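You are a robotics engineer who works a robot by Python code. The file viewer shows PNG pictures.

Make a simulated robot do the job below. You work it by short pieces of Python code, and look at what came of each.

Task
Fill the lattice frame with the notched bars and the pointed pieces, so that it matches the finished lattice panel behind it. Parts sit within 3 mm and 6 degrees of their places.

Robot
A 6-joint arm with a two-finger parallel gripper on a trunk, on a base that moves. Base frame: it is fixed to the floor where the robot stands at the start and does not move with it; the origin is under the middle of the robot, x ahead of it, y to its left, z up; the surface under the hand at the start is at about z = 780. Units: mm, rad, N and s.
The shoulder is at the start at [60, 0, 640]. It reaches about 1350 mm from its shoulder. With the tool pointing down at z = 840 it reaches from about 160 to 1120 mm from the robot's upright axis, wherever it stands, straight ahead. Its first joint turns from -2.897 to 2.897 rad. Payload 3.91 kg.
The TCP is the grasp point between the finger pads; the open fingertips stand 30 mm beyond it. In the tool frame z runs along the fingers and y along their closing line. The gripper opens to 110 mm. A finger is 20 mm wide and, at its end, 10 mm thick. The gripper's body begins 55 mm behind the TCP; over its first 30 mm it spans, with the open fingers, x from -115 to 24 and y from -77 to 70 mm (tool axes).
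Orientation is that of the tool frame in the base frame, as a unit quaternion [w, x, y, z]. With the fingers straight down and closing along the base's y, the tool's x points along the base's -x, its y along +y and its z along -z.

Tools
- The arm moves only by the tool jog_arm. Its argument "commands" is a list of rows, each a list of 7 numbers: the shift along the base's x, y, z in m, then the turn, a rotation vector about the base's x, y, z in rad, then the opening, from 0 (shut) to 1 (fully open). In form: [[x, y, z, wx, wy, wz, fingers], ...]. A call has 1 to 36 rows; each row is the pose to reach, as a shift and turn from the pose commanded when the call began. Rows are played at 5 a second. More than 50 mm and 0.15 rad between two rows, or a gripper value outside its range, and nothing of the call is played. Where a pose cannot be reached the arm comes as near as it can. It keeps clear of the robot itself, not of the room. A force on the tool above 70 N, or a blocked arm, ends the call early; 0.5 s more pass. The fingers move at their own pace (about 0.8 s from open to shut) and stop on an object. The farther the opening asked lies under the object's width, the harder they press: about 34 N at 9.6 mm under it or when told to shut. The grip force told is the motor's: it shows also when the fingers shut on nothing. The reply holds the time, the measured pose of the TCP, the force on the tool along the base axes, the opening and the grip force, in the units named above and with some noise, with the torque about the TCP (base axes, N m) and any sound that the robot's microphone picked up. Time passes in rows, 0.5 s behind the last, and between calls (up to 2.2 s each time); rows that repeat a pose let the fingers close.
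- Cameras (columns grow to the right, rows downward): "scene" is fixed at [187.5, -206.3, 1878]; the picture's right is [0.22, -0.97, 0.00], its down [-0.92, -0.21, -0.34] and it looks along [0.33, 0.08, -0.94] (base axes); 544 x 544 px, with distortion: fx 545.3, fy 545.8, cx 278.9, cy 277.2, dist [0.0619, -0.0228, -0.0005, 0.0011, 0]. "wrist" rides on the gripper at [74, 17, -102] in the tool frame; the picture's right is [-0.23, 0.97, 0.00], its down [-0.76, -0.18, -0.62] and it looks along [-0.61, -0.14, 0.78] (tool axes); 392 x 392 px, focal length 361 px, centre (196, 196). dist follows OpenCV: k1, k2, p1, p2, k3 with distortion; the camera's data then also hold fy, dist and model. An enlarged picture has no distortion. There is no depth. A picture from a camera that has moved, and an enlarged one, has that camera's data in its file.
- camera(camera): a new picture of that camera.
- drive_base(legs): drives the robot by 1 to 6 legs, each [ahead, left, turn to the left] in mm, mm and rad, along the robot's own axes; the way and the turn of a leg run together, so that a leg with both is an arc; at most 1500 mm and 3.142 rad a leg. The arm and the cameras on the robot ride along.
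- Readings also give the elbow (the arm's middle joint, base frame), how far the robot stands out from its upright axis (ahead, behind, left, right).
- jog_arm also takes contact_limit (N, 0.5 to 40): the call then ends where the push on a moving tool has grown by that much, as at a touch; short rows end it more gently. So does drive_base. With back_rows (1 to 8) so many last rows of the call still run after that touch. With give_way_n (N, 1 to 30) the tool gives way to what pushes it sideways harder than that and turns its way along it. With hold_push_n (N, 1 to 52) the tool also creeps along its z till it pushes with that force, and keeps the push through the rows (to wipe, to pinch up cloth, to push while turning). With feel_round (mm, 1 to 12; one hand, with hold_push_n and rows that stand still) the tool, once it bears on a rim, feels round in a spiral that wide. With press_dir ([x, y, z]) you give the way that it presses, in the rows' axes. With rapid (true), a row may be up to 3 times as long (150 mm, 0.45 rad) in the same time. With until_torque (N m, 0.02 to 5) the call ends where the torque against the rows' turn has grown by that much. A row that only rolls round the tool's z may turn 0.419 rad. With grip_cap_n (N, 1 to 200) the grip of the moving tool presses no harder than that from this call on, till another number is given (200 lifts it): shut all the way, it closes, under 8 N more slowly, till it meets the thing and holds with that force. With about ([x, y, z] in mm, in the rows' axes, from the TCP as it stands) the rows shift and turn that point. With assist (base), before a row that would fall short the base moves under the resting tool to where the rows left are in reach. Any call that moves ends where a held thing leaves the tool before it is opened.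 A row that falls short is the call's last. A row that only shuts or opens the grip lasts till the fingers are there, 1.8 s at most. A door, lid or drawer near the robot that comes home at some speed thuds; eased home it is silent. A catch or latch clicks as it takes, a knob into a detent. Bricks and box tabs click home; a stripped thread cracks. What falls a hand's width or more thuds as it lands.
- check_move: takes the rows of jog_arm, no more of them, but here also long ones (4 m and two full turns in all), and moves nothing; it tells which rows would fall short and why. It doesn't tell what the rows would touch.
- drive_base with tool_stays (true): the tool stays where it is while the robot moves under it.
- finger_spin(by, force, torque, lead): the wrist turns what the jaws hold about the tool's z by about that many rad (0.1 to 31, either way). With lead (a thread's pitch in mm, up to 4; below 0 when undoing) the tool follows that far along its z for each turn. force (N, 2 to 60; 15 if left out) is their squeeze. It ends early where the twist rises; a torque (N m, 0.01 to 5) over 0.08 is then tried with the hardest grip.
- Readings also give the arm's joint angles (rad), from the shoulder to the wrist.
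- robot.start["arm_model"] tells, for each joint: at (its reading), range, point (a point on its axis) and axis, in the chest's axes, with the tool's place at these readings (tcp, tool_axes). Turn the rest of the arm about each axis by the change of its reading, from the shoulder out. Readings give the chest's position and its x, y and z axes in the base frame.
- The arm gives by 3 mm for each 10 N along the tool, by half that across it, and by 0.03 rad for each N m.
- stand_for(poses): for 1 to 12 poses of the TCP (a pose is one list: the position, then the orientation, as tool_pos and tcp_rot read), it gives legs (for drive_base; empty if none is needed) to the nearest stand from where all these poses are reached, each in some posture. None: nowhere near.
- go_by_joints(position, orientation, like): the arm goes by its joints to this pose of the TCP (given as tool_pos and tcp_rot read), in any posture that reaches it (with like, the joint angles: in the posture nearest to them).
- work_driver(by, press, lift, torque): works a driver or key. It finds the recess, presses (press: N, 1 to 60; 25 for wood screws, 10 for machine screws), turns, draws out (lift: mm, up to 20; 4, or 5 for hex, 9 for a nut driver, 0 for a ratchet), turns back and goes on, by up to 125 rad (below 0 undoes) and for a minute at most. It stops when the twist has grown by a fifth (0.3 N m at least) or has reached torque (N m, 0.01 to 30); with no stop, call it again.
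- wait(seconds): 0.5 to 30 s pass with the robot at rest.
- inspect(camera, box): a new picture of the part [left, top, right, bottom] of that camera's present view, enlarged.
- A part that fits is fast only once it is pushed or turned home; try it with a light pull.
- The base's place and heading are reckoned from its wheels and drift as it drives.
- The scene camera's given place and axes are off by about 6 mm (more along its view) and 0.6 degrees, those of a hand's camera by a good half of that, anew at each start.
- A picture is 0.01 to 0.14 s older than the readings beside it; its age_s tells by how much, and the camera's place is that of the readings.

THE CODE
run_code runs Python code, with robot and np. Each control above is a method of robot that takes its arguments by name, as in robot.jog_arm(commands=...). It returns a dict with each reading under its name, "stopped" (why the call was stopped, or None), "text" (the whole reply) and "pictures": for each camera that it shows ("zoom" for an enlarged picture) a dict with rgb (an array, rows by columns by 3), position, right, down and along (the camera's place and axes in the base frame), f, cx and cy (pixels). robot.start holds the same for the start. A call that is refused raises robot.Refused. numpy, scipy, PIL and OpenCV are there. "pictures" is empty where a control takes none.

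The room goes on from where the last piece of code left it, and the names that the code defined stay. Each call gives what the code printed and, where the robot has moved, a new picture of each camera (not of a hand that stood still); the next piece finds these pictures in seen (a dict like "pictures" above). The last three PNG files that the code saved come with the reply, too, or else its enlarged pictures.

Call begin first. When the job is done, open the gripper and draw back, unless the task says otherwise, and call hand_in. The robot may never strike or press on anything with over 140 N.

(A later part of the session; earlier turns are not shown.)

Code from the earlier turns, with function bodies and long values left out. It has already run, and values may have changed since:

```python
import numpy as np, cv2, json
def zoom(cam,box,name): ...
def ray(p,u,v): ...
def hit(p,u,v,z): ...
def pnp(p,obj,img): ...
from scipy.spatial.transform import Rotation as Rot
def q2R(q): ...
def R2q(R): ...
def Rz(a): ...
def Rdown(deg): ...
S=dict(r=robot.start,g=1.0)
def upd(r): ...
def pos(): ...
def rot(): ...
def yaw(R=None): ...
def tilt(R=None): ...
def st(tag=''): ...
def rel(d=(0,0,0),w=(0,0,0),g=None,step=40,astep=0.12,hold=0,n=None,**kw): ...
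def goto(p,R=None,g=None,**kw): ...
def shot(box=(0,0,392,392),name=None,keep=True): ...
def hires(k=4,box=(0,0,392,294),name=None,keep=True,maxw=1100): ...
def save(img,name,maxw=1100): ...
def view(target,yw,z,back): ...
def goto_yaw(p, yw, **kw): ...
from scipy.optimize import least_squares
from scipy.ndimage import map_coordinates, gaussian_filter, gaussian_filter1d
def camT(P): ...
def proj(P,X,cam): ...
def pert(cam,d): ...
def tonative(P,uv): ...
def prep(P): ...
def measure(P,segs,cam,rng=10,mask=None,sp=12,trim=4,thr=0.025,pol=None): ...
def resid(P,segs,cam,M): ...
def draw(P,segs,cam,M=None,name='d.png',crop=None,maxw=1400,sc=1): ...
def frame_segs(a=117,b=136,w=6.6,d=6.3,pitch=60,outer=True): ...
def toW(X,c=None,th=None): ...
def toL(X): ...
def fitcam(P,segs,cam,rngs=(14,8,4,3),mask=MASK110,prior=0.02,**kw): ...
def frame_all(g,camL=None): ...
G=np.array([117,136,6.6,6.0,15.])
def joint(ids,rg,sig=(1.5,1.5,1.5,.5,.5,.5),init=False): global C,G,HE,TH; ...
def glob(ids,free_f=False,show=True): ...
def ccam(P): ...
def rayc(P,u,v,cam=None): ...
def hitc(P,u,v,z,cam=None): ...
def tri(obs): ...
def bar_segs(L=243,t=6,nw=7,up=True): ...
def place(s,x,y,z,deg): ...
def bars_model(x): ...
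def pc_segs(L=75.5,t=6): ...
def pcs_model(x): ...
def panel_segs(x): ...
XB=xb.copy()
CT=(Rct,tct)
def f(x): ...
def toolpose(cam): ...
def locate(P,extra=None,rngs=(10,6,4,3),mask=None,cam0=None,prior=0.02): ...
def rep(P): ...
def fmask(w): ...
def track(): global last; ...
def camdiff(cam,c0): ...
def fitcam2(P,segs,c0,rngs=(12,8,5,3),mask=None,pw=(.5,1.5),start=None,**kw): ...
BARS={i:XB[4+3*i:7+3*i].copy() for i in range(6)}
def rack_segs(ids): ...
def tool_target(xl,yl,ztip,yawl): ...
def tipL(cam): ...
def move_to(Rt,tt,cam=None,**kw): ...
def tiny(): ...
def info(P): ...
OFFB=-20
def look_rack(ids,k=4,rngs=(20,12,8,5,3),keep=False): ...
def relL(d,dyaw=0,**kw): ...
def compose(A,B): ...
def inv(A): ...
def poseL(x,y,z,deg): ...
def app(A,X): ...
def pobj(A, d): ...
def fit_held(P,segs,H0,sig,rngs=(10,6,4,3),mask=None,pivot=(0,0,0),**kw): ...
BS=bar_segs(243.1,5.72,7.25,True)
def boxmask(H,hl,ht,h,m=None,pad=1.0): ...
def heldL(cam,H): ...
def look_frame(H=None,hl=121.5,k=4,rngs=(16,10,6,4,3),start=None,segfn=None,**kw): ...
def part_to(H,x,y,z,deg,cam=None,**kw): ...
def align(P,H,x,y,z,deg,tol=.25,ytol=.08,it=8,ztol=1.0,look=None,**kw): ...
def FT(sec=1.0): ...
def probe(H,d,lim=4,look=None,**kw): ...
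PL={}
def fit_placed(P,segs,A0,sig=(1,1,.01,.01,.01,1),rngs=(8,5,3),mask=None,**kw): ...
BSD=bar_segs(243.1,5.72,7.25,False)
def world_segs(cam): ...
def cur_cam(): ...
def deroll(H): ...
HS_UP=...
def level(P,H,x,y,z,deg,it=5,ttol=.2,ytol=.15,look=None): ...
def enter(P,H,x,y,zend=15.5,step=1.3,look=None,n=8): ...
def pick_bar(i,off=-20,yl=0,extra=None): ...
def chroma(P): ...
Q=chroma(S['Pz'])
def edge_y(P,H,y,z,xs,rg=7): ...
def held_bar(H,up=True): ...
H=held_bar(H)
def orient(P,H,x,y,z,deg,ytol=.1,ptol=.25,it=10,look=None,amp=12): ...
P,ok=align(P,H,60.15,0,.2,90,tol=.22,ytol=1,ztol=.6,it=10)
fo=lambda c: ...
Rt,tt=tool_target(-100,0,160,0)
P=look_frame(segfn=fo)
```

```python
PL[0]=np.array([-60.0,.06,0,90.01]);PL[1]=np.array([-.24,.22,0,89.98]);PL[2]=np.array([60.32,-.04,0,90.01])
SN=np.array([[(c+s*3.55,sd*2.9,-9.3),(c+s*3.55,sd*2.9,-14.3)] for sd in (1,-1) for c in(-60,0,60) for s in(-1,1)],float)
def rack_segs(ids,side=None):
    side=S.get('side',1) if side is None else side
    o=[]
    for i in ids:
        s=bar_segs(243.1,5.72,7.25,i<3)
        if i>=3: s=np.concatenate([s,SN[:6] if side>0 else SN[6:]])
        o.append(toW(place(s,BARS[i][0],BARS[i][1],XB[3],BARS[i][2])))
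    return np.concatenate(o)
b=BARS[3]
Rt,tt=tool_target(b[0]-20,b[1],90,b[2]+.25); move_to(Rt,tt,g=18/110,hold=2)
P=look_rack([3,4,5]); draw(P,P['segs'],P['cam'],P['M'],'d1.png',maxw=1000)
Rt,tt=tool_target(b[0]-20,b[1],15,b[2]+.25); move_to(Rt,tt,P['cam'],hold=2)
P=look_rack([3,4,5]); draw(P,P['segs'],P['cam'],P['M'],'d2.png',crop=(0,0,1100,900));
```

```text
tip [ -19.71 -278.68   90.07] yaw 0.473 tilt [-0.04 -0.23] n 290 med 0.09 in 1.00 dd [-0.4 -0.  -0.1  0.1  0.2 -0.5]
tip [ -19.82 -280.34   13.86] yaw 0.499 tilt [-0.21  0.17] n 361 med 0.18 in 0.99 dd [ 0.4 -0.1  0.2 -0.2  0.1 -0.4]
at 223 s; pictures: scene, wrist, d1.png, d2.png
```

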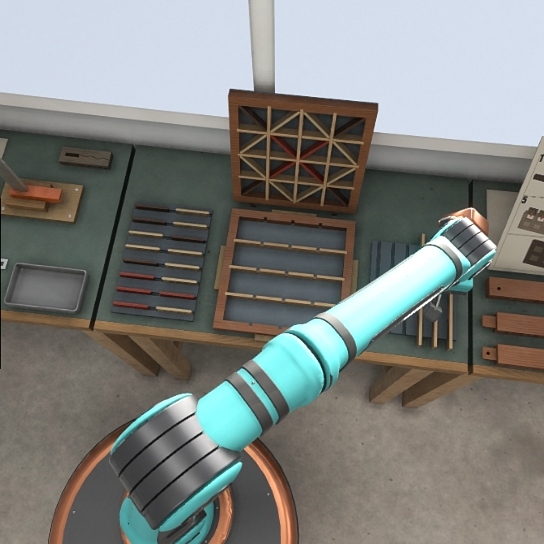

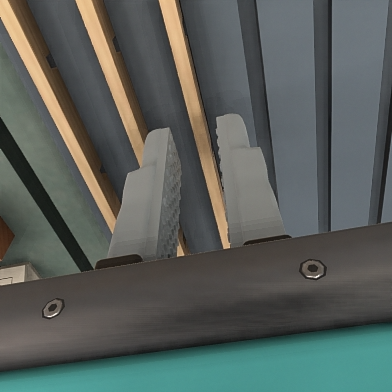

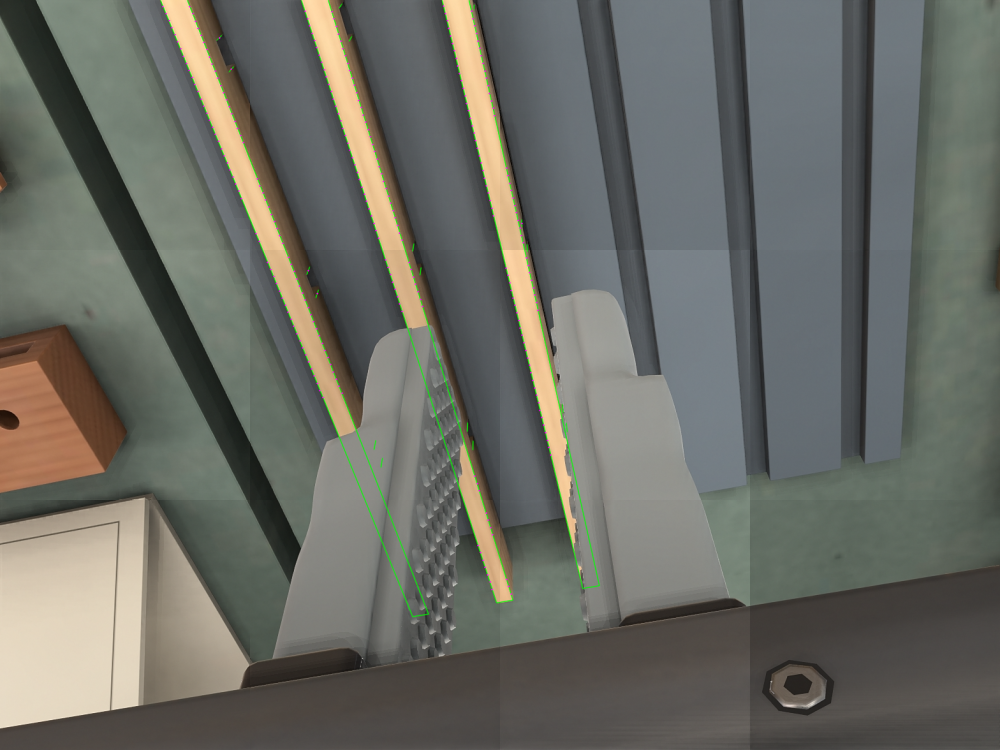

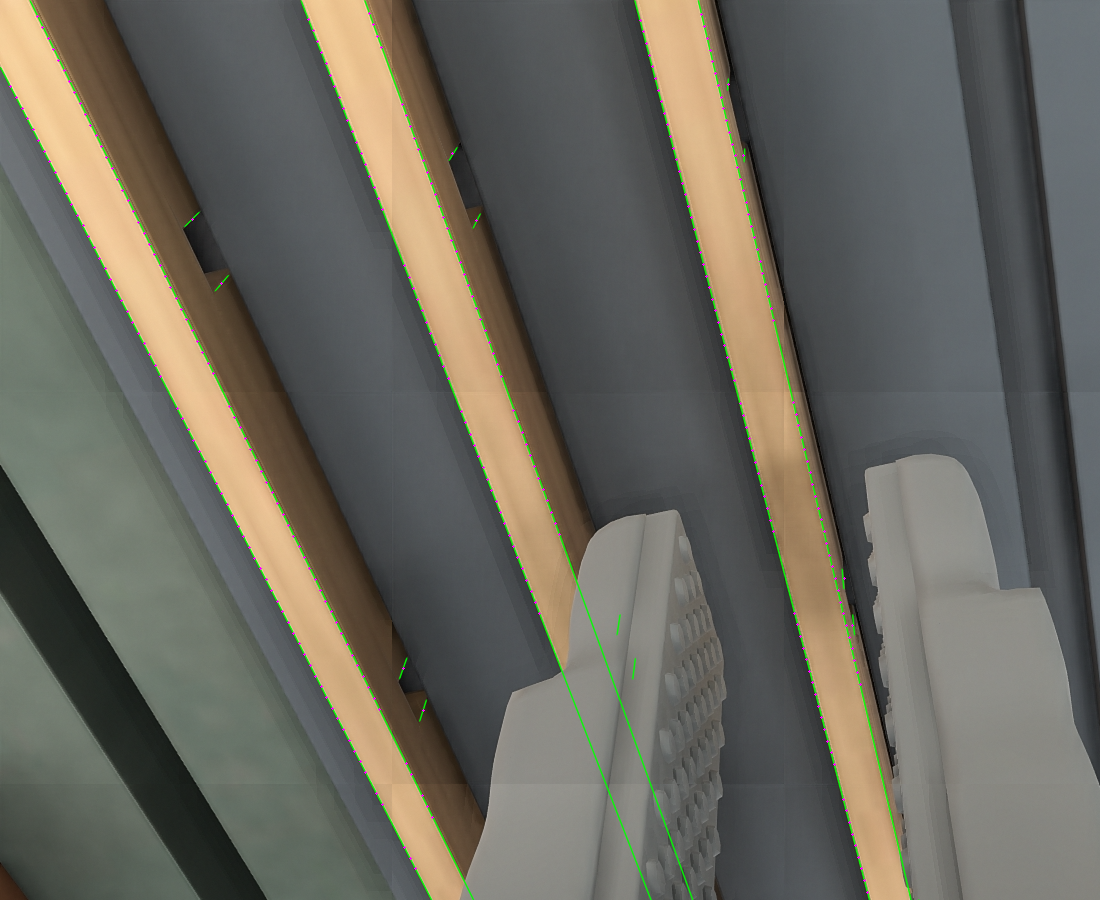

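```python
SN=np.array([[(c-sd*3.55,sd*2.9,-9.3),(c-sd*3.55,sd*2.9,-14.3)] for sd in (1,-1) for c in(-60,0,60) for s in(0,1)],float)
H0=pick_bar(3)
part_to(deroll(H0),0,-60,80,0); part_to(deroll(H0),0,60,50,0,hold=2); st()
HS_DN=np.array([[(-95,-3,-.3),(-30,-3,-.3)],[(-95,3,-17.7),(-66,3,-17.7)],[(-53,3,-17.7),(-30,3,-17.7)]],float)
H=held_bar(H0,up=False)
NS=np.array([[(-63.5,3,-9.3),(-63.5,3,-17.5)],[(-63.5,3,-9),(-56.5,3,-9)],[(-56.5,3,-9),(-56.5,3,-18)],[(-56.5,3,-18),(-56.5,-3,-18)]],float)
a=draw(S['Pz'],app(H,NS),CT,None,None,crop=(200,150,450,550),sc=2.5); b_=draw(S['Pz'],app(H,NS[:0]),CT,None,None,crop=(200,150,450,550),sc=2.5); save(np.hstack([a,b_]),'d1.png',1300)
```

```text
tip [ -18.73 -279.71   21.11] yaw 0.492 tilt [ 0.29 -0.15] n 358 med 0.17 in 0.99 dd [ 1.2 -1.  -0.5  0.1 -0.3 -0. ]
tip [ -19.53 -279.36    4.09] yaw 0.492 tilt [ 0.3  -0.14] n 369 med 0.21 in 0.98 dd [ 0.9 -1.  -0.3 -0.4 -0.1 -0.2]
tip [ -18.65 -280.    -10.73] yaw 0.489 tilt [ 0.25 -0.09] n 369 med 0.25 in 0.92 dd [ 0.1 -0.4  0.3 -0.  -0.1 -0.5]
 t 228.1 p [ 590.1 -424.7  821. ] yaw 6.19 tilt [0.229 0.012] F [-0.7, -0.5, -0.4] T [0.01, 0.03, -0.01] w 5.0 gf 34.4 stop None
tip [ -19.01 -280.    -10.28] yaw 0.497 tilt [ 0.24 -0.09] n 251 med 0.33 in 0.90 dd [-0.1  0.  -0.6  0.   0.  -0. ]
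 t 230.1 p [ 592.  -425.7  902.7] yaw 6.19 tilt [ 0.235 -0.102] F [0.3, -0.3, -0.2] T [-0.02, 0.03, 0.03] w 5.0 gf 34.2 stop None
 t 233.7 p [554.8 -83.8 872.7] yaw 6.07 tilt [-0.102 -0.235] F [0.3, 0.0, -1.1] T [0.01, 0.01, -0.03] w 5.0 gf 34.2 stop None
held d [ 0.    -0.172 -0.    -0.033  0.     0.1  ] n 75 med 0.08 in 1.00 t [-19.69   0.71  22.98] axis [-1.    -0.005  0.004]
at 234 s; pictures: scene, wrist, d1.png
```

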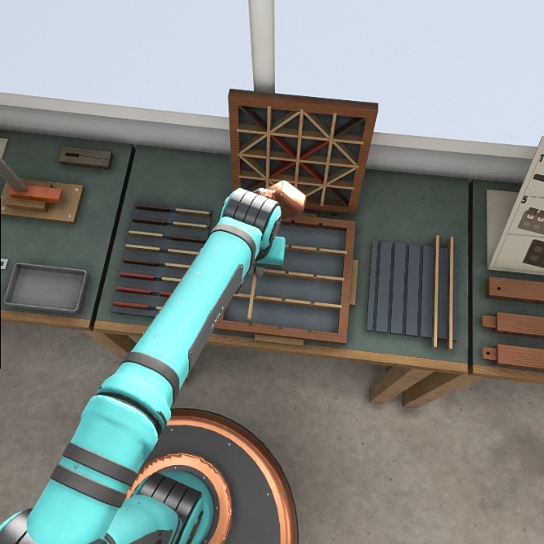

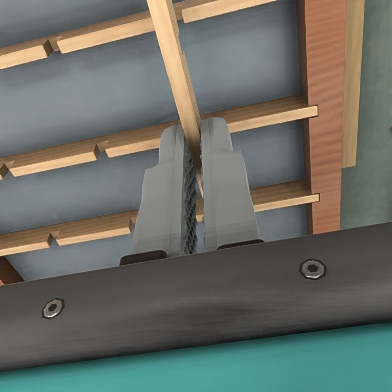

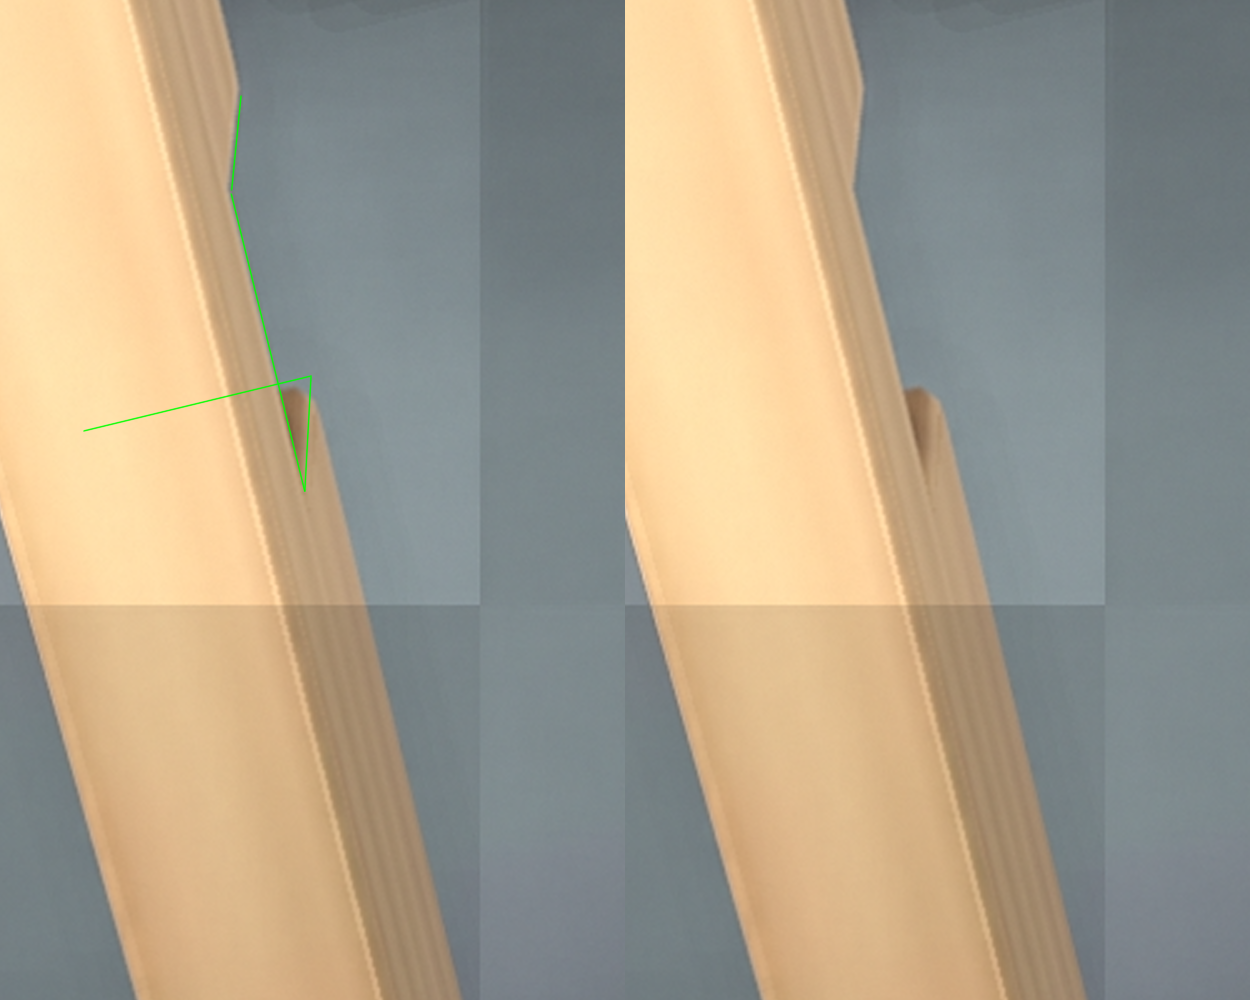

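```python
def notch_x(Pz,H):
    Q=chroma(Pz); Hi=inv(H); out=[]
    xs=np.arange(-58.5,-54.5,.02)
    pr=np.mean([map_coordinates(np.exp(Q['L'][...,0]),(proj(Q,app(H,np.c_[xs,0*xs+y,0*xs-18]),CT)-.5)[:,::-1].T,order=1) for y in (2.35,2.45,2.55)],0)
    g=np.gradient(gaussian_filter1d(pr,2)); return xs[np.argmax(g)],g.max()
print(notch_x(S['Pz'],H)); NX0=notch_x(S['Pz'],H)[0]
P=look_frame(H)
P,ok=orient(P,H,0,60.05,36,0); print(ok)
if ok:
    P,ok=align(P,H,0.05,60.05,20.5,0,tol=.35,ytol=.6); print(ok)
    if abs(P['hy'])<.16: P,ok=enter(P,H,0.05,60.05); print(ok)
draw(P,P['segs'],P['cam'],P['M'],'d1.png',maxw=1000);
```

```text
(np.float64(-56.31999999999966), np.float32(4.938034))
part [ 1.22 60.74 51.2 ] yaw 0.109 pitch/roll [-0.29 -0.13] n 530 med 0.19 in 0.93 dd [-0.8  0.7  0.3 -0.1  0.  -0. ]
part [ 0.92 59.85 34.9 ] yaw 0.102 pitch/roll [ 0.16 -0.07] n 600 med 0.24 in 0.88 dd [-0.1 -0.2  0.6  0.3 -0.1 -0.1]
part [ 0.32 60.28 36.1 ] yaw 0.003 pitch/roll [-0.11 -0.02] n 601 med 0.22 in 0.89 dd [-0.3  0.4 -0.2 -0.   0.1 -0.2]
True
part [-0.7  58.45 22.4 ] yaw -0.029 pitch/roll [-0.1  -0.03] n 505 med 0.28 in 0.85 dd [-1.  -0.7  1.   0.   0.  -0.3]
part [-0.01 60.23 20.04] yaw -0.040 pitch/roll [-0.07 -0.04] n 498 med 0.26 in 0.86 dd [0.1 0.7 0.7 0.1 0.2 0.1]
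True
F [ 0.1 -0.1  0. ] T [0.05 0.01 0.03] part [ 0.77 59.97 18.89] yaw -0.048 pitch/roll [-0.08 -0.05] n 450 med 0.24 in 0.85 dd [-1.2  0.4  0.6 -0.  -0.3 -0.1]
F [ 0.1 -0.1 -0.4] T [ 0.02  0.02 -0.02] part [ 0.34 60.02 16.76] yaw -0.031 pitch/roll [-0.1  -0.02] n 505 med 0.21 in 0.84 dd [-0.2  0.9  1.  -0.4 -0.1 -0. ]
F [ 0.4 -0.8  0.1] T [-0.03  0.01  0.  ] part [ 0.   60.38 15.63] yaw -0.014 pitch/roll [-0.09 -0.07] n 497 med 0.23 in 0.87 dd [-0.1 -0.6  0.4  0.2 -0.1 -0.2]
F [-0.6  0.1  0.1] T [-0.01  0.   -0.02] part [ 0.56 60.11 14.55] yaw -0.001 pitch/roll [-0.1  -0.02] n 503 med 0.29 in 0.85 dd [-0.8 -0.4  0.7 -0.   0.1 -0. ]
True
at 245 s; pictures: scene, wrist, d1.png
```

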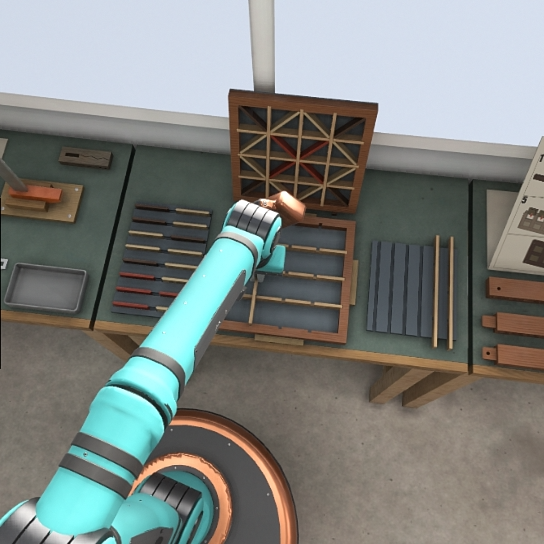

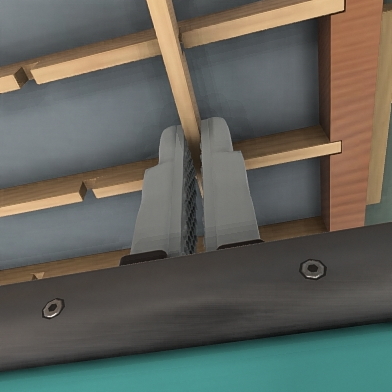

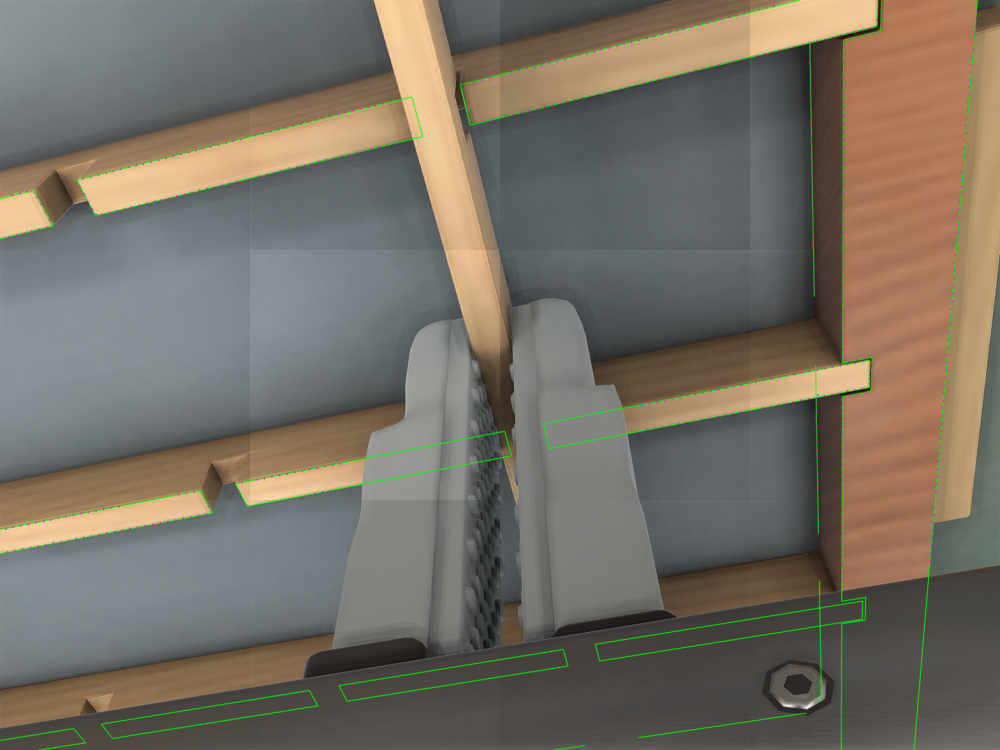

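```python
def finish_bar(P,H,x,y,deg):
    P=probe(H,((x-P['hp'][0])*.4,(y-P['hp'][1])*.4,10.8-P['hp'][2]))
    if P['stop']: return P,False
    P,ok=enter(P,H,x,y,zend=6.8)
    if not ok: return P,False
    P=probe(H,((x-P['hp'][0])*.4,(y-P['hp'][1])*.4,1.0-P['hp'][2]))
    if P['stop']: return P,False
    P,ok=align(P,H,x,y,.1,deg,tol=.25,ytol=1,ztol=.55,it=10); print(ok,FT())
    return P,True
P,ok=finish_bar(P,H,0.05,60.05,0); print(ok); tiny()
```

```text
stop False F [ 0.1 -1.6  0.3] T [-0.05  0.07  0.  ] part [ 0.15 60.39 12.23] yaw -0.017 pitch/roll [-0.1  -0.12] n 461 med 0.23 in 0.84 dd [-0.6 -0.3  0.4  0.  -0.2 -0.2]
F [ 0.1 -0.4 -0.5] T [-0.03 -0.02 -0.01] part [-0.06 59.98 10.07] yaw -0.020 pitch/roll [-0.09 -0.03] n 519 med 0.22 in 0.87 dd [ 0.4  1.  -1.  -0.3  0.3 -0.2]
F [ 0.2 -0.1 -0.1] T [-0.03  0.01 -0.01] part [ 0.2  60.34  7.89] yaw -0.006 pitch/roll [-0.09 -0.03] n 512 med 0.22 in 0.87 dd [-0.5  0.5  0.3 -0.2  0.  -0. ]
F [ 0.1 -0.1 -0.1] T [ 0.02 -0.02 -0.05] part [-0.01 59.93  6.73] yaw -0.010 pitch/roll [-0.08 -0.03] n 511 med 0.20 in 0.88 dd [-0.4  0.7  1.1 -0.3  0.1 -0.1]
stop False F [ 0.2 -1.8  0.5] T [-0.06 -0.01 -0.01] part [ 0.43 60.48  1.28] yaw 0.045 pitch/roll [-0.25 -0.13] n 496 med 0.26 in 0.83 dd [ 0.6 -0.2  1.1  0.3 -0.2 -0.7]
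part [ 0.15 60.1   0.03] yaw 0.053 pitch/roll [-0.23 -0.06] n 493 med 0.26 in 0.81 dd [-0.5 -0.4  0.8  0.5 -0.1 -0.5]
True (array([-0.112,  0.082, -0.13 ]), array([-0.018,  0.022, -0.02 ]))
True
at 255 s; pictures: scene, wrist, t.png
```

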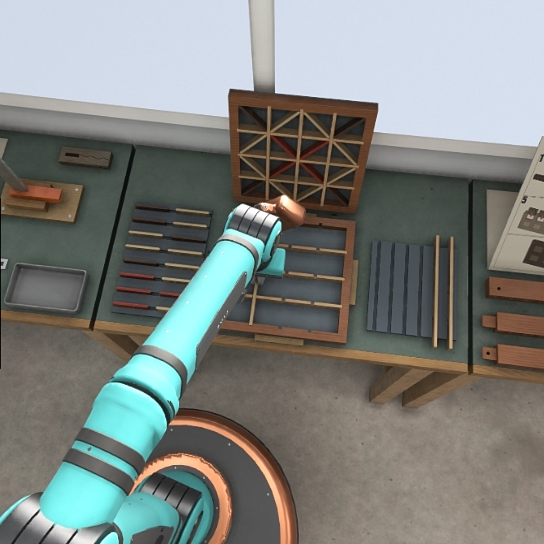

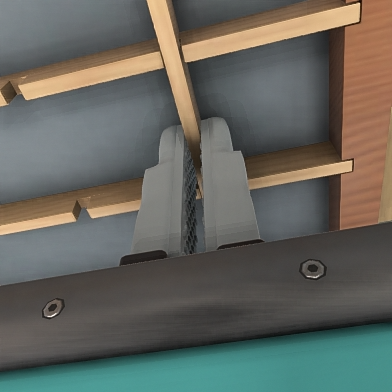

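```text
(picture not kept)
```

```python
rel(g=16/110,hold=3); st()
rel((0,0,25),contact_limit=6); relL((0,-25,80),hold=2)
P=look_frame(segfn=fo)
for i in range(3): fit_placed(P,BS,poseL(*PL[i]))
PL[3]=fit_placed(P,BSD,poseL(0,60,0,0)); PL[3][0]=.15
draw(P,world_segs(P['cam']),P['cam'],None,'d1.png',maxw=900)
H0=pick_bar(4)
part_to(deroll(H0),0,-80,80,0); part_to(deroll(H0),0,0,50,0,hold=2); st()
H=held_bar(H0,up=False); nx=notch_x(S['Pz'],H); print(nx,NX0)
a=draw(S['Pz'],app(H,NS),CT,None,'d2.png',crop=(200,150,450,550),sc=1.5)
```

```text
t 256.0 p [553.5 -85.5 821.9] yaw 5.96 tilt [0.114 0.006] F [0.2, 0.4, 0.6] T [0.03, -0.02, -0.01] w 16.3 gf 0.0 stop None
tip [-20.38  34.6   94.28] yaw 0.296 tilt [0.06 0.13] n 360 med 0.10 in 0.86 dd [ 0.2  0.5  0.3 -0.2 -0.1 -0. ]
placed [-59.83  -0.08  -0.    89.98] n 98 med 0.12
placed [ 0.03 -0.04  0.   89.87] n 186 med 0.11
placed [60.28  0.04  0.   90.08] n 93 med 0.15
placed [ 0.   59.76  0.    0.01] n 76 med 0.24
tip [ -17.96 -307.67   20.3 ] yaw 0.789 tilt [-0.09 -0.46] n 234 med 0.13 in 1.00 dd [ 0.7 -0.2  0.8  0.  -0.2 -0.3]
tip [ -18.74 -310.67    3.14] yaw 0.303 tilt [-0.24  0.06] n 233 med 0.12 in 0.98 dd [ 0.4 -1.2  0.2  0.1 -0.2 -0.4]
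tip [ -18.9  -309.78   -9.77] yaw 0.289 tilt [-0.23 -0.04] n 248 med 0.16 in 1.00 dd [ 1.   0.3 -0.2  0.1 -0.1 -0.4]
 t 266.2 p [ 593.4 -453.4  821. ] yaw 5.96 tilt [0.331 0.247] F [-0.2, 0.8, 0.6] T [-0.01, 0.01, 0.02] w 5.1 gf 33.6 stop None
tip [ -18.84 -309.36   -8.72] yaw 0.190 tilt [-0.19 -0.04] n 118 med 0.23 in 1.00 dd [ 0.5  0.5 -0.9 -0.1 -0.2  0.3]
 t 268.0 p [ 594.9 -453.3  903.2] yaw 5.96 tilt [0.325 0.361] F [-0.7, -1.3, -0.5] T [-0.01, 0.0, -0.01] w 5.1 gf 33.5 stop None
 t 270.8 p [ 560.6 -145.1  871.6] yaw 6.19 tilt [-0.114 -0.006] F [0.4, 0.6, 0.2] T [-0.02, -0.04, 0.02] w 5.1 gf 33.7 stop None
held d [ 0.     0.337 -0.     0.006  0.    -0.194] n 79 med 0.09 in 0.95 t [-19.53   0.6   24.4 ] axis [-1.    -0.005 -0.003]
(np.float64(-56.39999999999967), np.float32(4.50029)) -56.31999999999966
at 271 s; pictures: scene, wrist, d1.png, d2.png
```

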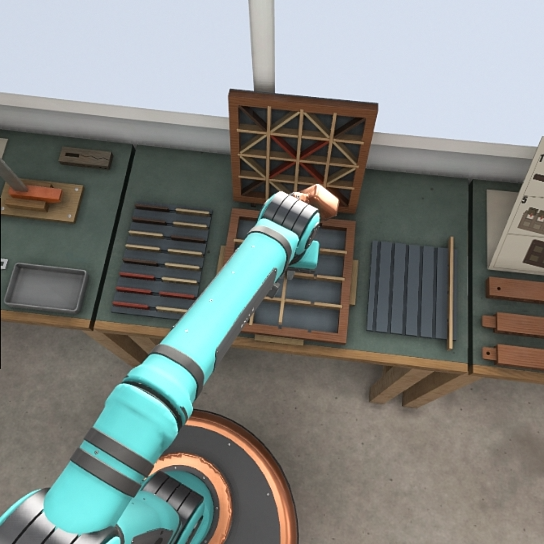

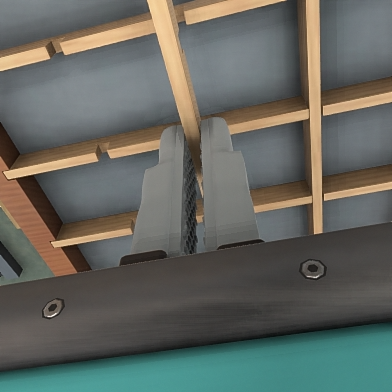

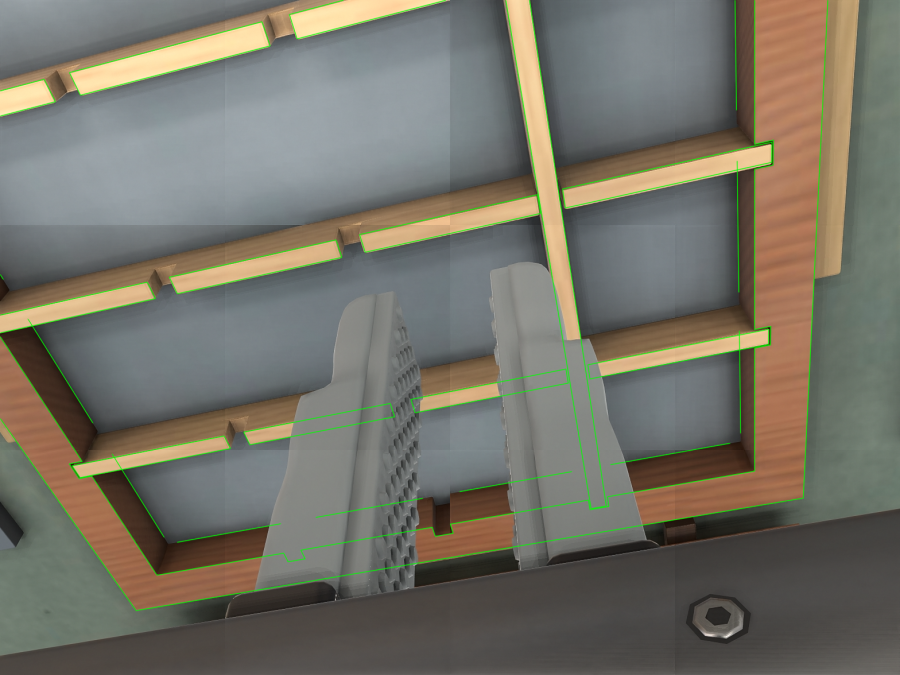

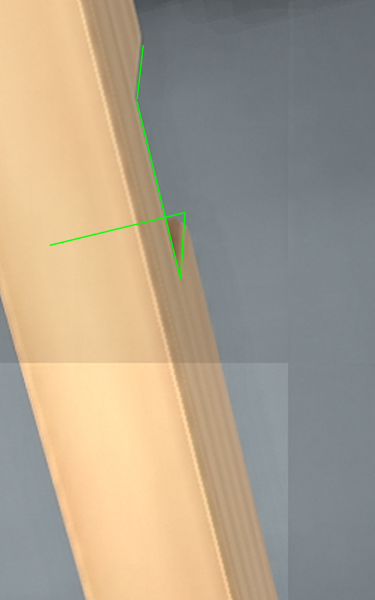

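```python
PL[0]=np.array([-59.85,-.06,0,89.98]);PL[1]=np.array([.0,-.02,0,89.88]);PL[2]=np.array([60.28,.03,0,90.07]); PL[3][1]=59.8
P=look_frame(H)
P,ok=orient(P,H,0,0,36,0); print(ok)
if ok:
    P,ok=align(P,H,0.12,0,20.5,0,tol=.35,ytol=.6); print(ok)
    if abs(P['hy'])<.16:
        P,ok=enter(P,H,0.12,0); print(ok)
        if ok: P,ok=finish_bar(P,H,0.12,0,0); print(ok)
tiny()
```

```text
part [ 0.33 -0.34 49.96] yaw 0.127 pitch/roll [-0.01 -0.  ] n 668 med 0.14 in 0.97 dd [-1.2 -0.   0.5 -0.   0.2 -0.4]
part [-0.14  0.56 37.74] yaw 0.115 pitch/roll [0.03 0.08] n 655 med 0.17 in 0.97 dd [-0.7 -0.3  0.8  0.1 -0.   0.1]
part [ 0.53 -0.59 35.46] yaw -0.042 pitch/roll [-0.21  0.19] n 656 med 0.18 in 0.97 dd [-0.8 -0.3  1.  -0.  -0.1  0.2]
True
part [ 0.69 -0.11 21.06] yaw -0.081 pitch/roll [-0.24  0.19] n 547 med 0.17 in 0.95 dd [-0.6 -0.   1.3  0.   0.1 -0.5]
part [-0.72  0.16 20.85] yaw -0.086 pitch/roll [-0.23  0.17] n 524 med 0.18 in 0.94 dd [-1.3  0.2 -0.8  0.4 -0.2 -0.5]
part [ 0.06 -0.35 20.59] yaw -0.087 pitch/roll [-0.26  0.18] n 517 med 0.18 in 0.95 dd [-1.2 -0.9  0.5  0.5  0.2 -0.6]
True
F [-0.4  0.1  0. ] T [-0.02  0.01  0.01] part [-0.26  0.07 18.44] yaw -0.088 pitch/roll [-0.27  0.18] n 520 med 0.21 in 0.92 dd [-0.3 -0.2  0.5  0.2  0.2 -0.2]
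F [ 0.1  0.1 -0.1] T [ 0.03 -0.01  0.  ] part [ 0.29 -0.   16.99] yaw -0.085 pitch/roll [-0.28  0.18] n 521 med 0.21 in 0.93 dd [ 0.1  0.1 -0.2  0.   0.2 -0.2]
F [-0.1 -0.2 -0.1] T [-0.01 -0.03  0.  ] part [-0.06  0.38 15.84] yaw -0.065 pitch/roll [-0.3   0.17] n 517 med 0.19 in 0.93 dd [ 0.1  0.2  0.8  0.3 -0.2 -0. ]
F [ 0.2 -0.6  0.1] T [-0.04 -0.03  0.07] part [ 0.25  0.26 13.78] yaw -0.008 pitch/roll [-0.27  0.15] n 510 med 0.20 in 0.93 dd [-1.1 -1.2  0.2  0.3  0.1 -0.2]
True
stop False F [ 0.7 -1.4  0.6] T [-0.06  0.07  0.04] part [-0.07  0.27 11.54] yaw -0.032 pitch/roll [-0.28  0.09] n 528 med 0.21 in 0.91 dd [-1.2  0.   0.6  0.3  0.2 -0.3]
F [ 1.8 -1.7  1. ] T [-0.01  0.    0.06] part [-0.09  0.28 10.68] yaw -0.025 pitch/roll [-0.28  0.08] n 534 med 0.20 in 0.92 dd [-0.7 -0.3 -0.6  0.2  0.2 -0. ]
F [ 1.9 -0.4  0.4] T [-0.02  0.05  0.04] part [-0.1   0.25  8.74] yaw -0.019 pitch/roll [-0.27  0.15] n 524 med 0.25 in 0.90 dd [-0.5  0.2 -0.1  0.4  0.2 -0. ]
F [1.2 0.2 0.3] T [-0.05  0.02 -0.01] part [-0.09 -0.32  7.61] yaw -0.086 pitch/roll [-0.23  0.19] n 523 med 0.20 in 0.87 dd [-0.2 -0.2  0.9  0.5 -0.  -0.3]
F [ 0.   0.  -0.4] T [-0.03 -0.01  0.02] part [0.54 0.17 6.38] yaw -0.036 pitch/roll [-0.27  0.16] n 523 med 0.21 in 0.90 dd [-1.8  1.2 -0.2  0.3  0.3 -0.3]
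stop False F [ 0.9 -2.  -0. ] T [-0.05  0.02  0.05] part [0.6  0.38 0.75] yaw -0.087 pitch/roll [-0.13  0.01] n 519 med 0.24 in 0.87 dd [ 0.  -0.6  0.3 -0.3 -0.1 -0.3]
part [-1.41 -0.89  2.71] yaw -0.205 pitch/roll [0.13 0.03] n 387 med 0.19 in 0.80 dd [-0.7  0.4 -2.2 -1.7 -0.6 -0.2]
part [ 0.92  0.25 -1.28] yaw -0.131 pitch/roll [0.07 0.03] n 516 med 0.27 in 0.86 dd [-1.1  0.5 -0.9 -0.2 -0.2 -0.4]
part [ 0.88  0.4  -1.28] yaw -0.076 pitch/roll [0.04 0.02] n 515 med 0.27 in 0.87 dd [-1.1  0.5 -0.9 -0.2 -0.2 -0.4]
part [ 0.15 -0.21  0.28] yaw -0.165 pitch/roll [-0.    0.09] n 515 med 0.23 in 0.87 dd [-0.   0.4 -0.6 -0.6 -0.5 -0.2]
True (array([ 0.944,  0.196, -0.43 ]), array([ 0.044, -0.065,  0.02 ]))
True
at 297 s; pictures: scene, wrist, t.png
```

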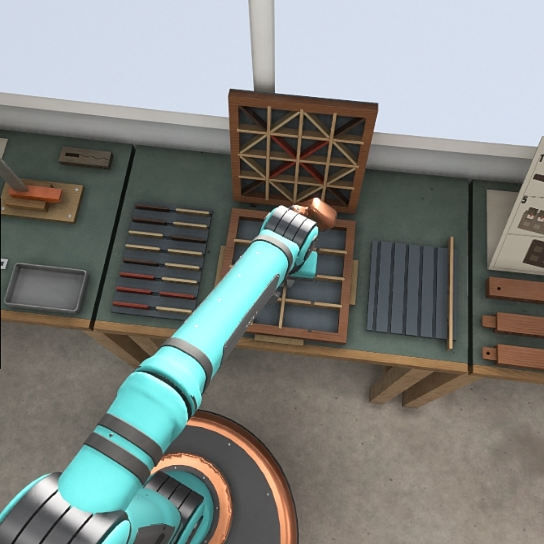

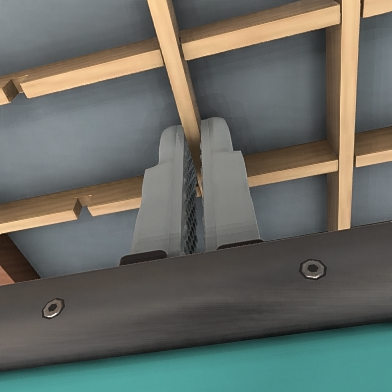

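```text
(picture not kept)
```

```python
def look_frame(H=None,hl=121.5,k=4,segfn=None,hh=18,quiet=False,**kw):
    P=hires(k,keep=False); m=fmask(P['w'])
    if H is not None: m=boxmask(H,hl,3,hh,m)
    c0=ccam(P); segs=(segfn or world_segs)(c0); best=None; prep(P)
    for tr,rngs in enumerate(((16,10,6,4,3),(30,20,12,7,4,3),(24,16,10,6,4,3),(20,14,8,5,3),(20,14,8,5,3))):
        Q=dict(P); stt=None if tr<2 else pert(c0,np.r_[np.random.randn(3)*.9,0,0,0])
        fitcam2(Q,segs,c0,rngs=rngs,mask=m,start=stt,**kw); sc=np.sum(abs(Q['res'])<.9)
        if best is None or sc>best[0]*1.03: best=(sc,Q)
        elif tr>=1 and np.linalg.norm(toolpose(Q['cam'])[1]-toolpose(best[1]['cam'])[1])<.3: break
    P=best[1]
    s='n %d med %.2f in %.2f dd %s'%(len(P['M']),np.median(abs(P['res'])),np.mean(abs(P['res'])<.8),P['dd'].round(1))
    if H is not None:
        p,y,tl=heldL(P['cam'],H); P['hp']=p;P['hy']=y;P['ht']=tl
        if not quiet: print('part',p.round(2),'yaw %.2f'%y,'pr',tl.round(2),s)
    elif not quiet: info(P)
    return P
rel(g=16/110,hold=3); st()
rel((0,0,25),contact_limit=6); relL((0,-25,100),hold=2)
P=look_frame(segfn=fo)
for i in range(3): PL[i]=fit_placed(P,BS,poseL(*PL[i]))
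PL[3]=fit_placed(P,BSD,poseL(*PL[3])); PL[4]=fit_placed(P,BSD,poseL(0,0,0,0))
draw(P,world_segs(P['cam']),P['cam'],None,'d1.png',maxw=900)
Rt,tt=tool_target(-10,-170,130,-90); move_to(Rt,tt)
Rt,tt=tool_target(20,-260,120,-179.7); move_to(Rt,tt,g=18/110,hold=1); st(); print(S['r']['joint angles'])
```

```text
t 298.0 p [ 561.3 -145.5  822.9] yaw 5.84 tilt [-0.24   0.217] F [-0.2, 0.8, -0.9] T [0.0, 0.0, 0.01] w 16.1 gf 0.1 stop None
tip [-22.12 -27.09 117.81] yaw 0.149 tilt [-0.35  0.17] n 271 med 0.09 in 0.92 dd [-0.  -0.2  0.8  0.4  0.1 -0.3]
placed [-60.01  -0.03   0.    89.97] n 71 med 0.11
placed [-0.02 -0.03  0.   89.86] n 170 med 0.12
placed [59.97 -0.07 -0.   90.07] n 94 med 0.14
placed [ 0.02 59.83  0.   -0.03] n 125 med 0.08
placed [-0.   -0.04  0.   -0.09] n 76 med 0.16
 t 307.2 p [ 624.5 -398.5  948.1] yaw -174.04 tilt [-0.132  0.337] F [0.4, 0.3, 0.3] T [0.0, -0.01, -0.02] w 18.1 gf 0.0 stop None
[0.618, 0.166, 0.0, 1.599, 0.005, 1.381, 2.417]
at 307 s; pictures: scene, wrist, d1.png
```

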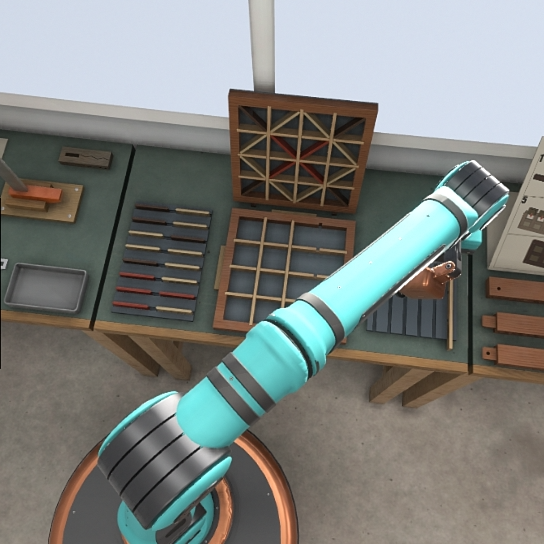

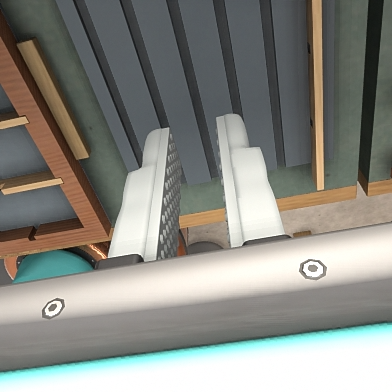

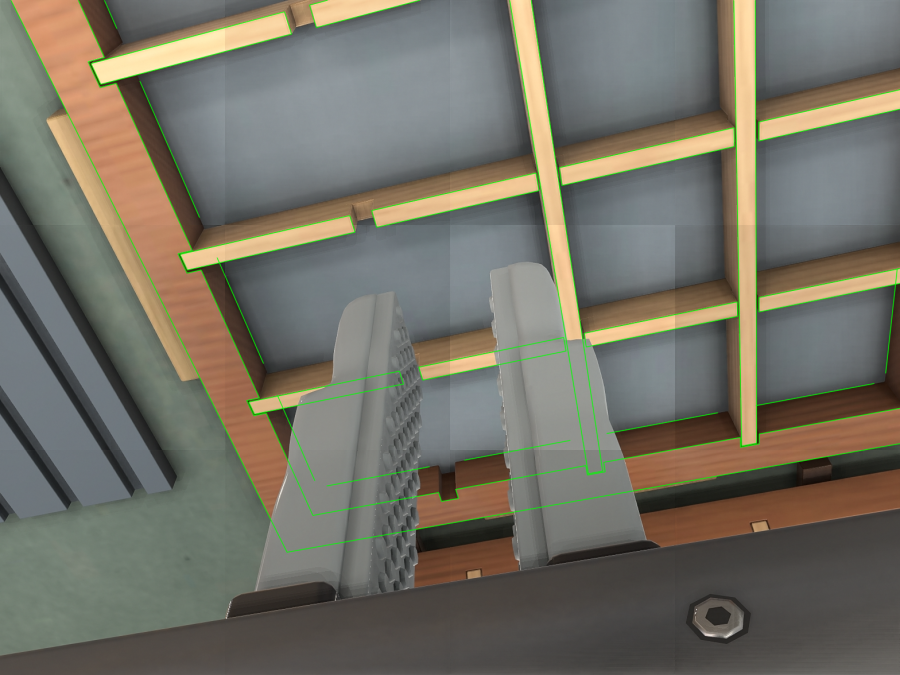

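```python
S['side']=-1
P=look_frame(segfn=lambda c:np.concatenate([world_segs(c),rack_segs([5])]))
def groove_segs(hw,z,js=range(5)):
    return np.concatenate([toW(place(np.array([[(-95,s*hw,0),(95,s*hw,0)] for s in(-1,1)],float),BARS[j][0],BARS[j][1],z,.1)) for j in js])
gx=np.array([3.5,-14.5])
for rg in (8,5,3):
    M=measure(P,groove_segs(*gx),P['cam'],rg,fmask(P['w']))
    s=least_squares(lambda x:resid(P,groove_segs(*x),P['cam'],M),gx,loss='cauchy',f_scale=.6); gx=s.x; print(gx,len(M),np.median(abs(s.fun)))
draw(P,np.concatenate([P['segs'],groove_segs(*gx)]),P['cam'],M,'d1.png',crop=(200,0,1500,850),maxw=1300);
```

```text
tip [  18.24 -259.46  117.21] yaw -179.687 tilt [-0.24  0.6 ] n 369 med 0.17 in 0.98 dd [ 0.4  0.2  1.4 -0.5 -0.7 -0.5]
[  3.798 -15.017] 419 0.7945162615089529
[  3.801 -15.019] 430 0.7889383533864098
[  3.8   -15.017] 438 0.7830058914324276
at 307 s; pictures: d1.png
```

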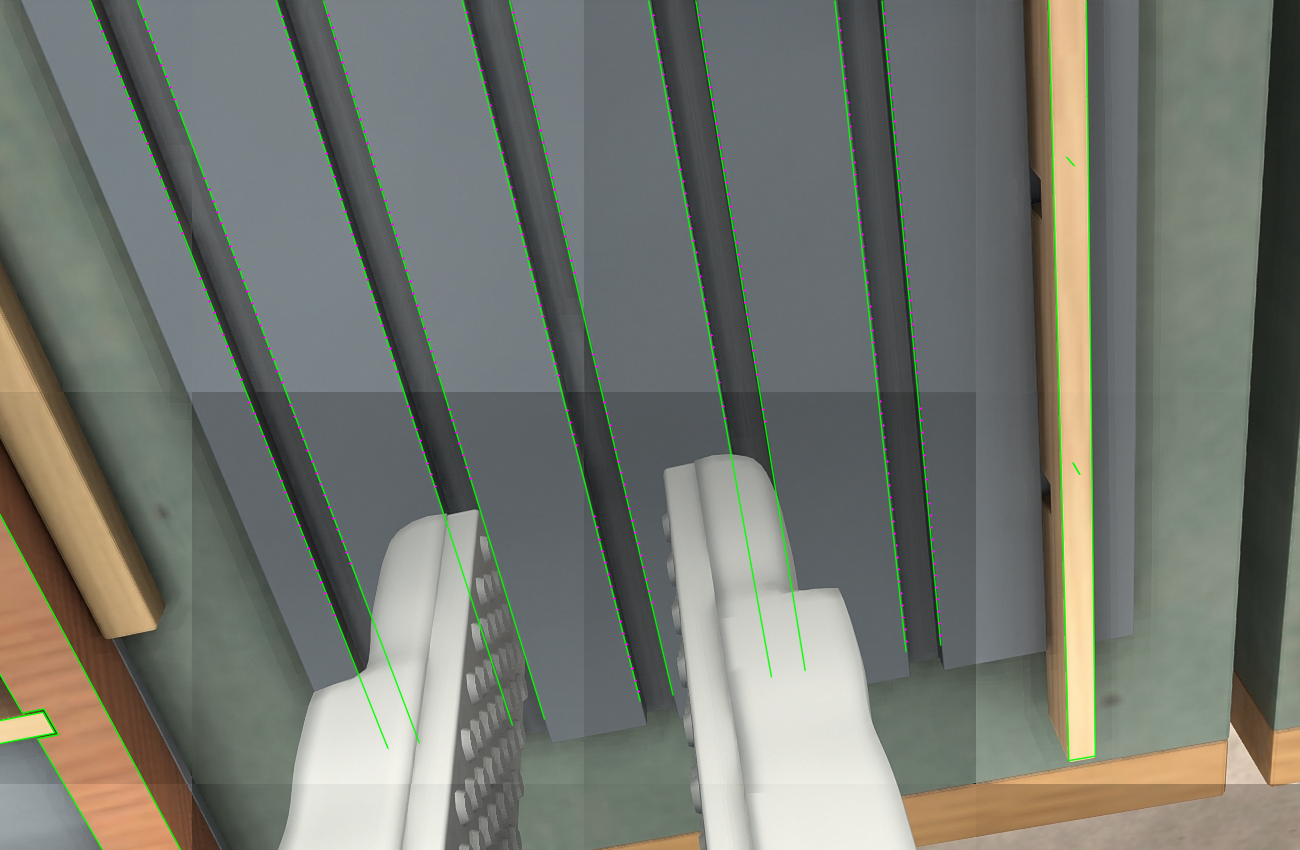

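```python
_rs=rack_segs
def rack_segs(ids,side=None):
    g=groove_segs(3.8,-15.0,[1,2,3,4])
    return np.concatenate([g,_rs(ids)]) if len(ids) else g
H0=pick_bar(5,off=20,yl=-180)
part_to(deroll(H0),0,-160,80,-180); part_to(deroll(H0),0,-60,50,-180,hold=2); st(); print(S['r']['joint angles'])
H=held_bar(H0,up=False); nx=notch_x(S['Pz'],H); print(nx,NX0)
a=draw(S['Pz'],app(H,NS),CT,None,'d2.png',crop=(200,150,450,550),sc=1.5)
```

```text
tip [  22.57 -334.99   18.34] yaw -179.556 tilt [-0.06 -0.15] n 497 med 0.27 in 0.96 dd [-0.7 -0.9  1.6 -0.5  0.2 -0.4]
tip [  20.2  -339.51    4.3 ] yaw -179.602 tilt [-0.05 -0.1 ] n 514 med 0.32 in 0.92 dd [ 0.3 -0.3  3.5  0.4  0.1  0.3]
tip [  22.15 -340.08   -9.82] yaw -179.603 tilt [-0.09 -0.22] n 475 med 0.39 in 0.83 dd [-0.7 -0.4  1.8  0.1  0.4  0. ]
 t 313.9 p [ 635.3 -480.1  823.3] yaw -173.93 tilt [-0.12   0.108] F [-0.1, 0.1, -0.2] T [-0.01, -0.01, 0.01] w 5.0 gf 34.3 stop None
tip [  22.17 -340.41   -8.64] yaw -179.591 tilt [-0.08 -0.22] n 364 med 0.37 in 0.91 dd [ 0.3  0.7 -1.   0.   0.  -0. ]
 t 315.8 p [ 636.4 -481.2  905.1] yaw -173.93 tilt [-0.12   0.108] F [-0.3, 0.6, 0.1] T [0.0, 0.03, 0.02] w 5.0 gf 33.7 stop None
 t 318.5 p [ 604.8 -198.2  871.7] yaw -173.93 tilt [-0.12   0.108] F [0.3, 0.0, 0.0] T [0.0, -0.03, -0.04] w 5.0 gf 33.5 stop None
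[0.349, 0.005, 0.0, 1.932, 0.0, 1.203, 2.686]
held d [ 0.     0.862 -0.    -0.352  0.    -0.007] n 87 med 0.09 in 0.92 t [-20.02   0.88  24.59] axis [-1.    -0.005  0.002]
(np.float64(-56.97999999999976), np.float32(3.3924103)) -56.31999999999966
at 319 s; pictures: scene, wrist, d2.png
```

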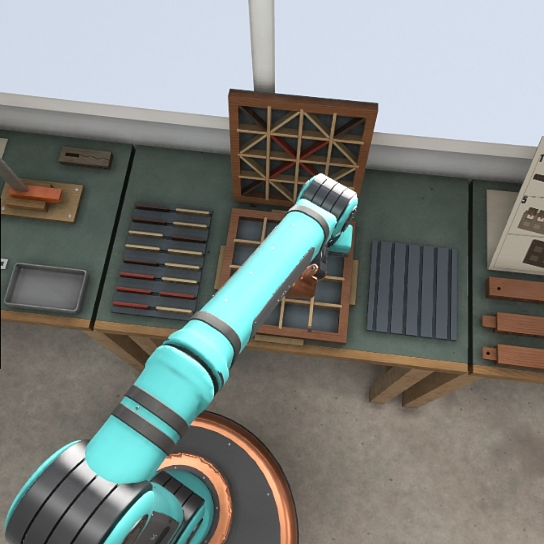

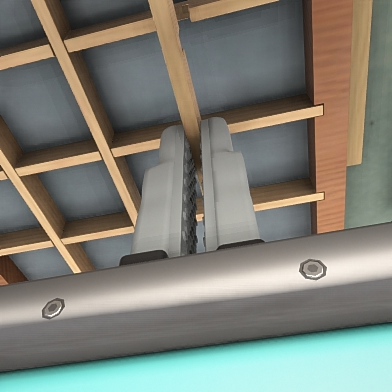

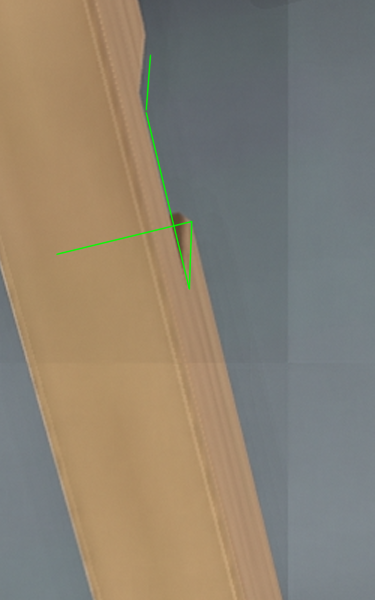

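```python
H=(H[0],H[1]+np.array([0,0,23.4-H[1][2]])); H=held_bar(H,up=False); nx=notch_x(S['Pz'],H)[0]; print(nx)
H=pobj(H,[nx-NX0+.04,0,0,0,0,0]); print(H[1],notch_x(S['Pz'],H))
a=draw(S['Pz'],app(H,NS),CT,None,'d2.png',crop=(200,150,450,550),sc=1.5)
P=look_frame(H)
P,ok=orient(P,H,0,-60,36,-180,amp=8); print(ok)
if ok:
    P,ok=align(P,H,0.05,-60.03,20.5,-180,tol=.35,ytol=.6); print(ok)
    if abs(abs(P['hy'])-180)<.16:
        P,ok=enter(P,H,0.05,-60.03); print(ok)
        if ok: P,ok=finish_bar(P,H,0.05,-60.03,-180); print(ok)
```

```text
held d [-0.     0.179 -0.    -0.587  0.     0.005] n 88 med 0.08 in 0.92 t [-20.02   1.06  23.4 ] axis [-1.    -0.005  0.002]
-57.29999999999981
[-19.085   1.067  23.398] (np.float64(-56.359999999999665), np.float32(3.5149536))
part [ -0.04 -57.74  51.32] yaw -179.91 pr [ 0.04 -0.5 ] n 805 med 0.22 in 0.92 dd [-0.2  0.   1.5  0.   0.2  0.1]
True
part [  0.02 -61.34  19.85] yaw -179.84 pr [ 0.1  -0.56] n 685 med 0.23 in 0.90 dd [-0.   0.4  0.3 -0.4 -0.3  0.1]
part [  0.48 -60.08  20.5 ] yaw -179.90 pr [ 0.05 -0.53] n 684 med 0.24 in 0.91 dd [ 0.6  0.8  0.9 -0.4  0.2 -0. ]
part [  0.52 -60.07  20.51] yaw -179.90 pr [ 0.05 -0.54] n 684 med 0.22 in 0.90 dd [ 0.6  0.8  0.9 -0.4  0.2 -0. ]
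part [  0.15 -59.86  20.18] yaw -179.90 pr [ 0.04 -0.54] n 689 med 0.27 in 0.90 dd [ 0.6  0.8  0.9 -0.3  0.2 -0. ]
True
F [0.7 0.2 0.7] T [-0.    0.09 -0.02] part [  0.05 -60.6   19.12] yaw -179.93 pr [ 0.18 -0.54] n 689 med 0.23 in 0.91 dd [ 0.6  1.4  0.4 -0.5  0.4 -0.2]
F [ 2.6 -0.1  1.9] T [-0.02  0.22  0.  ] part [  0.07 -60.38  18.52] yaw -179.87 pr [ 0.42 -0.53] n 691 med 0.25 in 0.90 dd [-0.3  1.   0.2 -0.4  0.3 -0.4]
False
at 325 s; pictures: scene, wrist, d2.png
```

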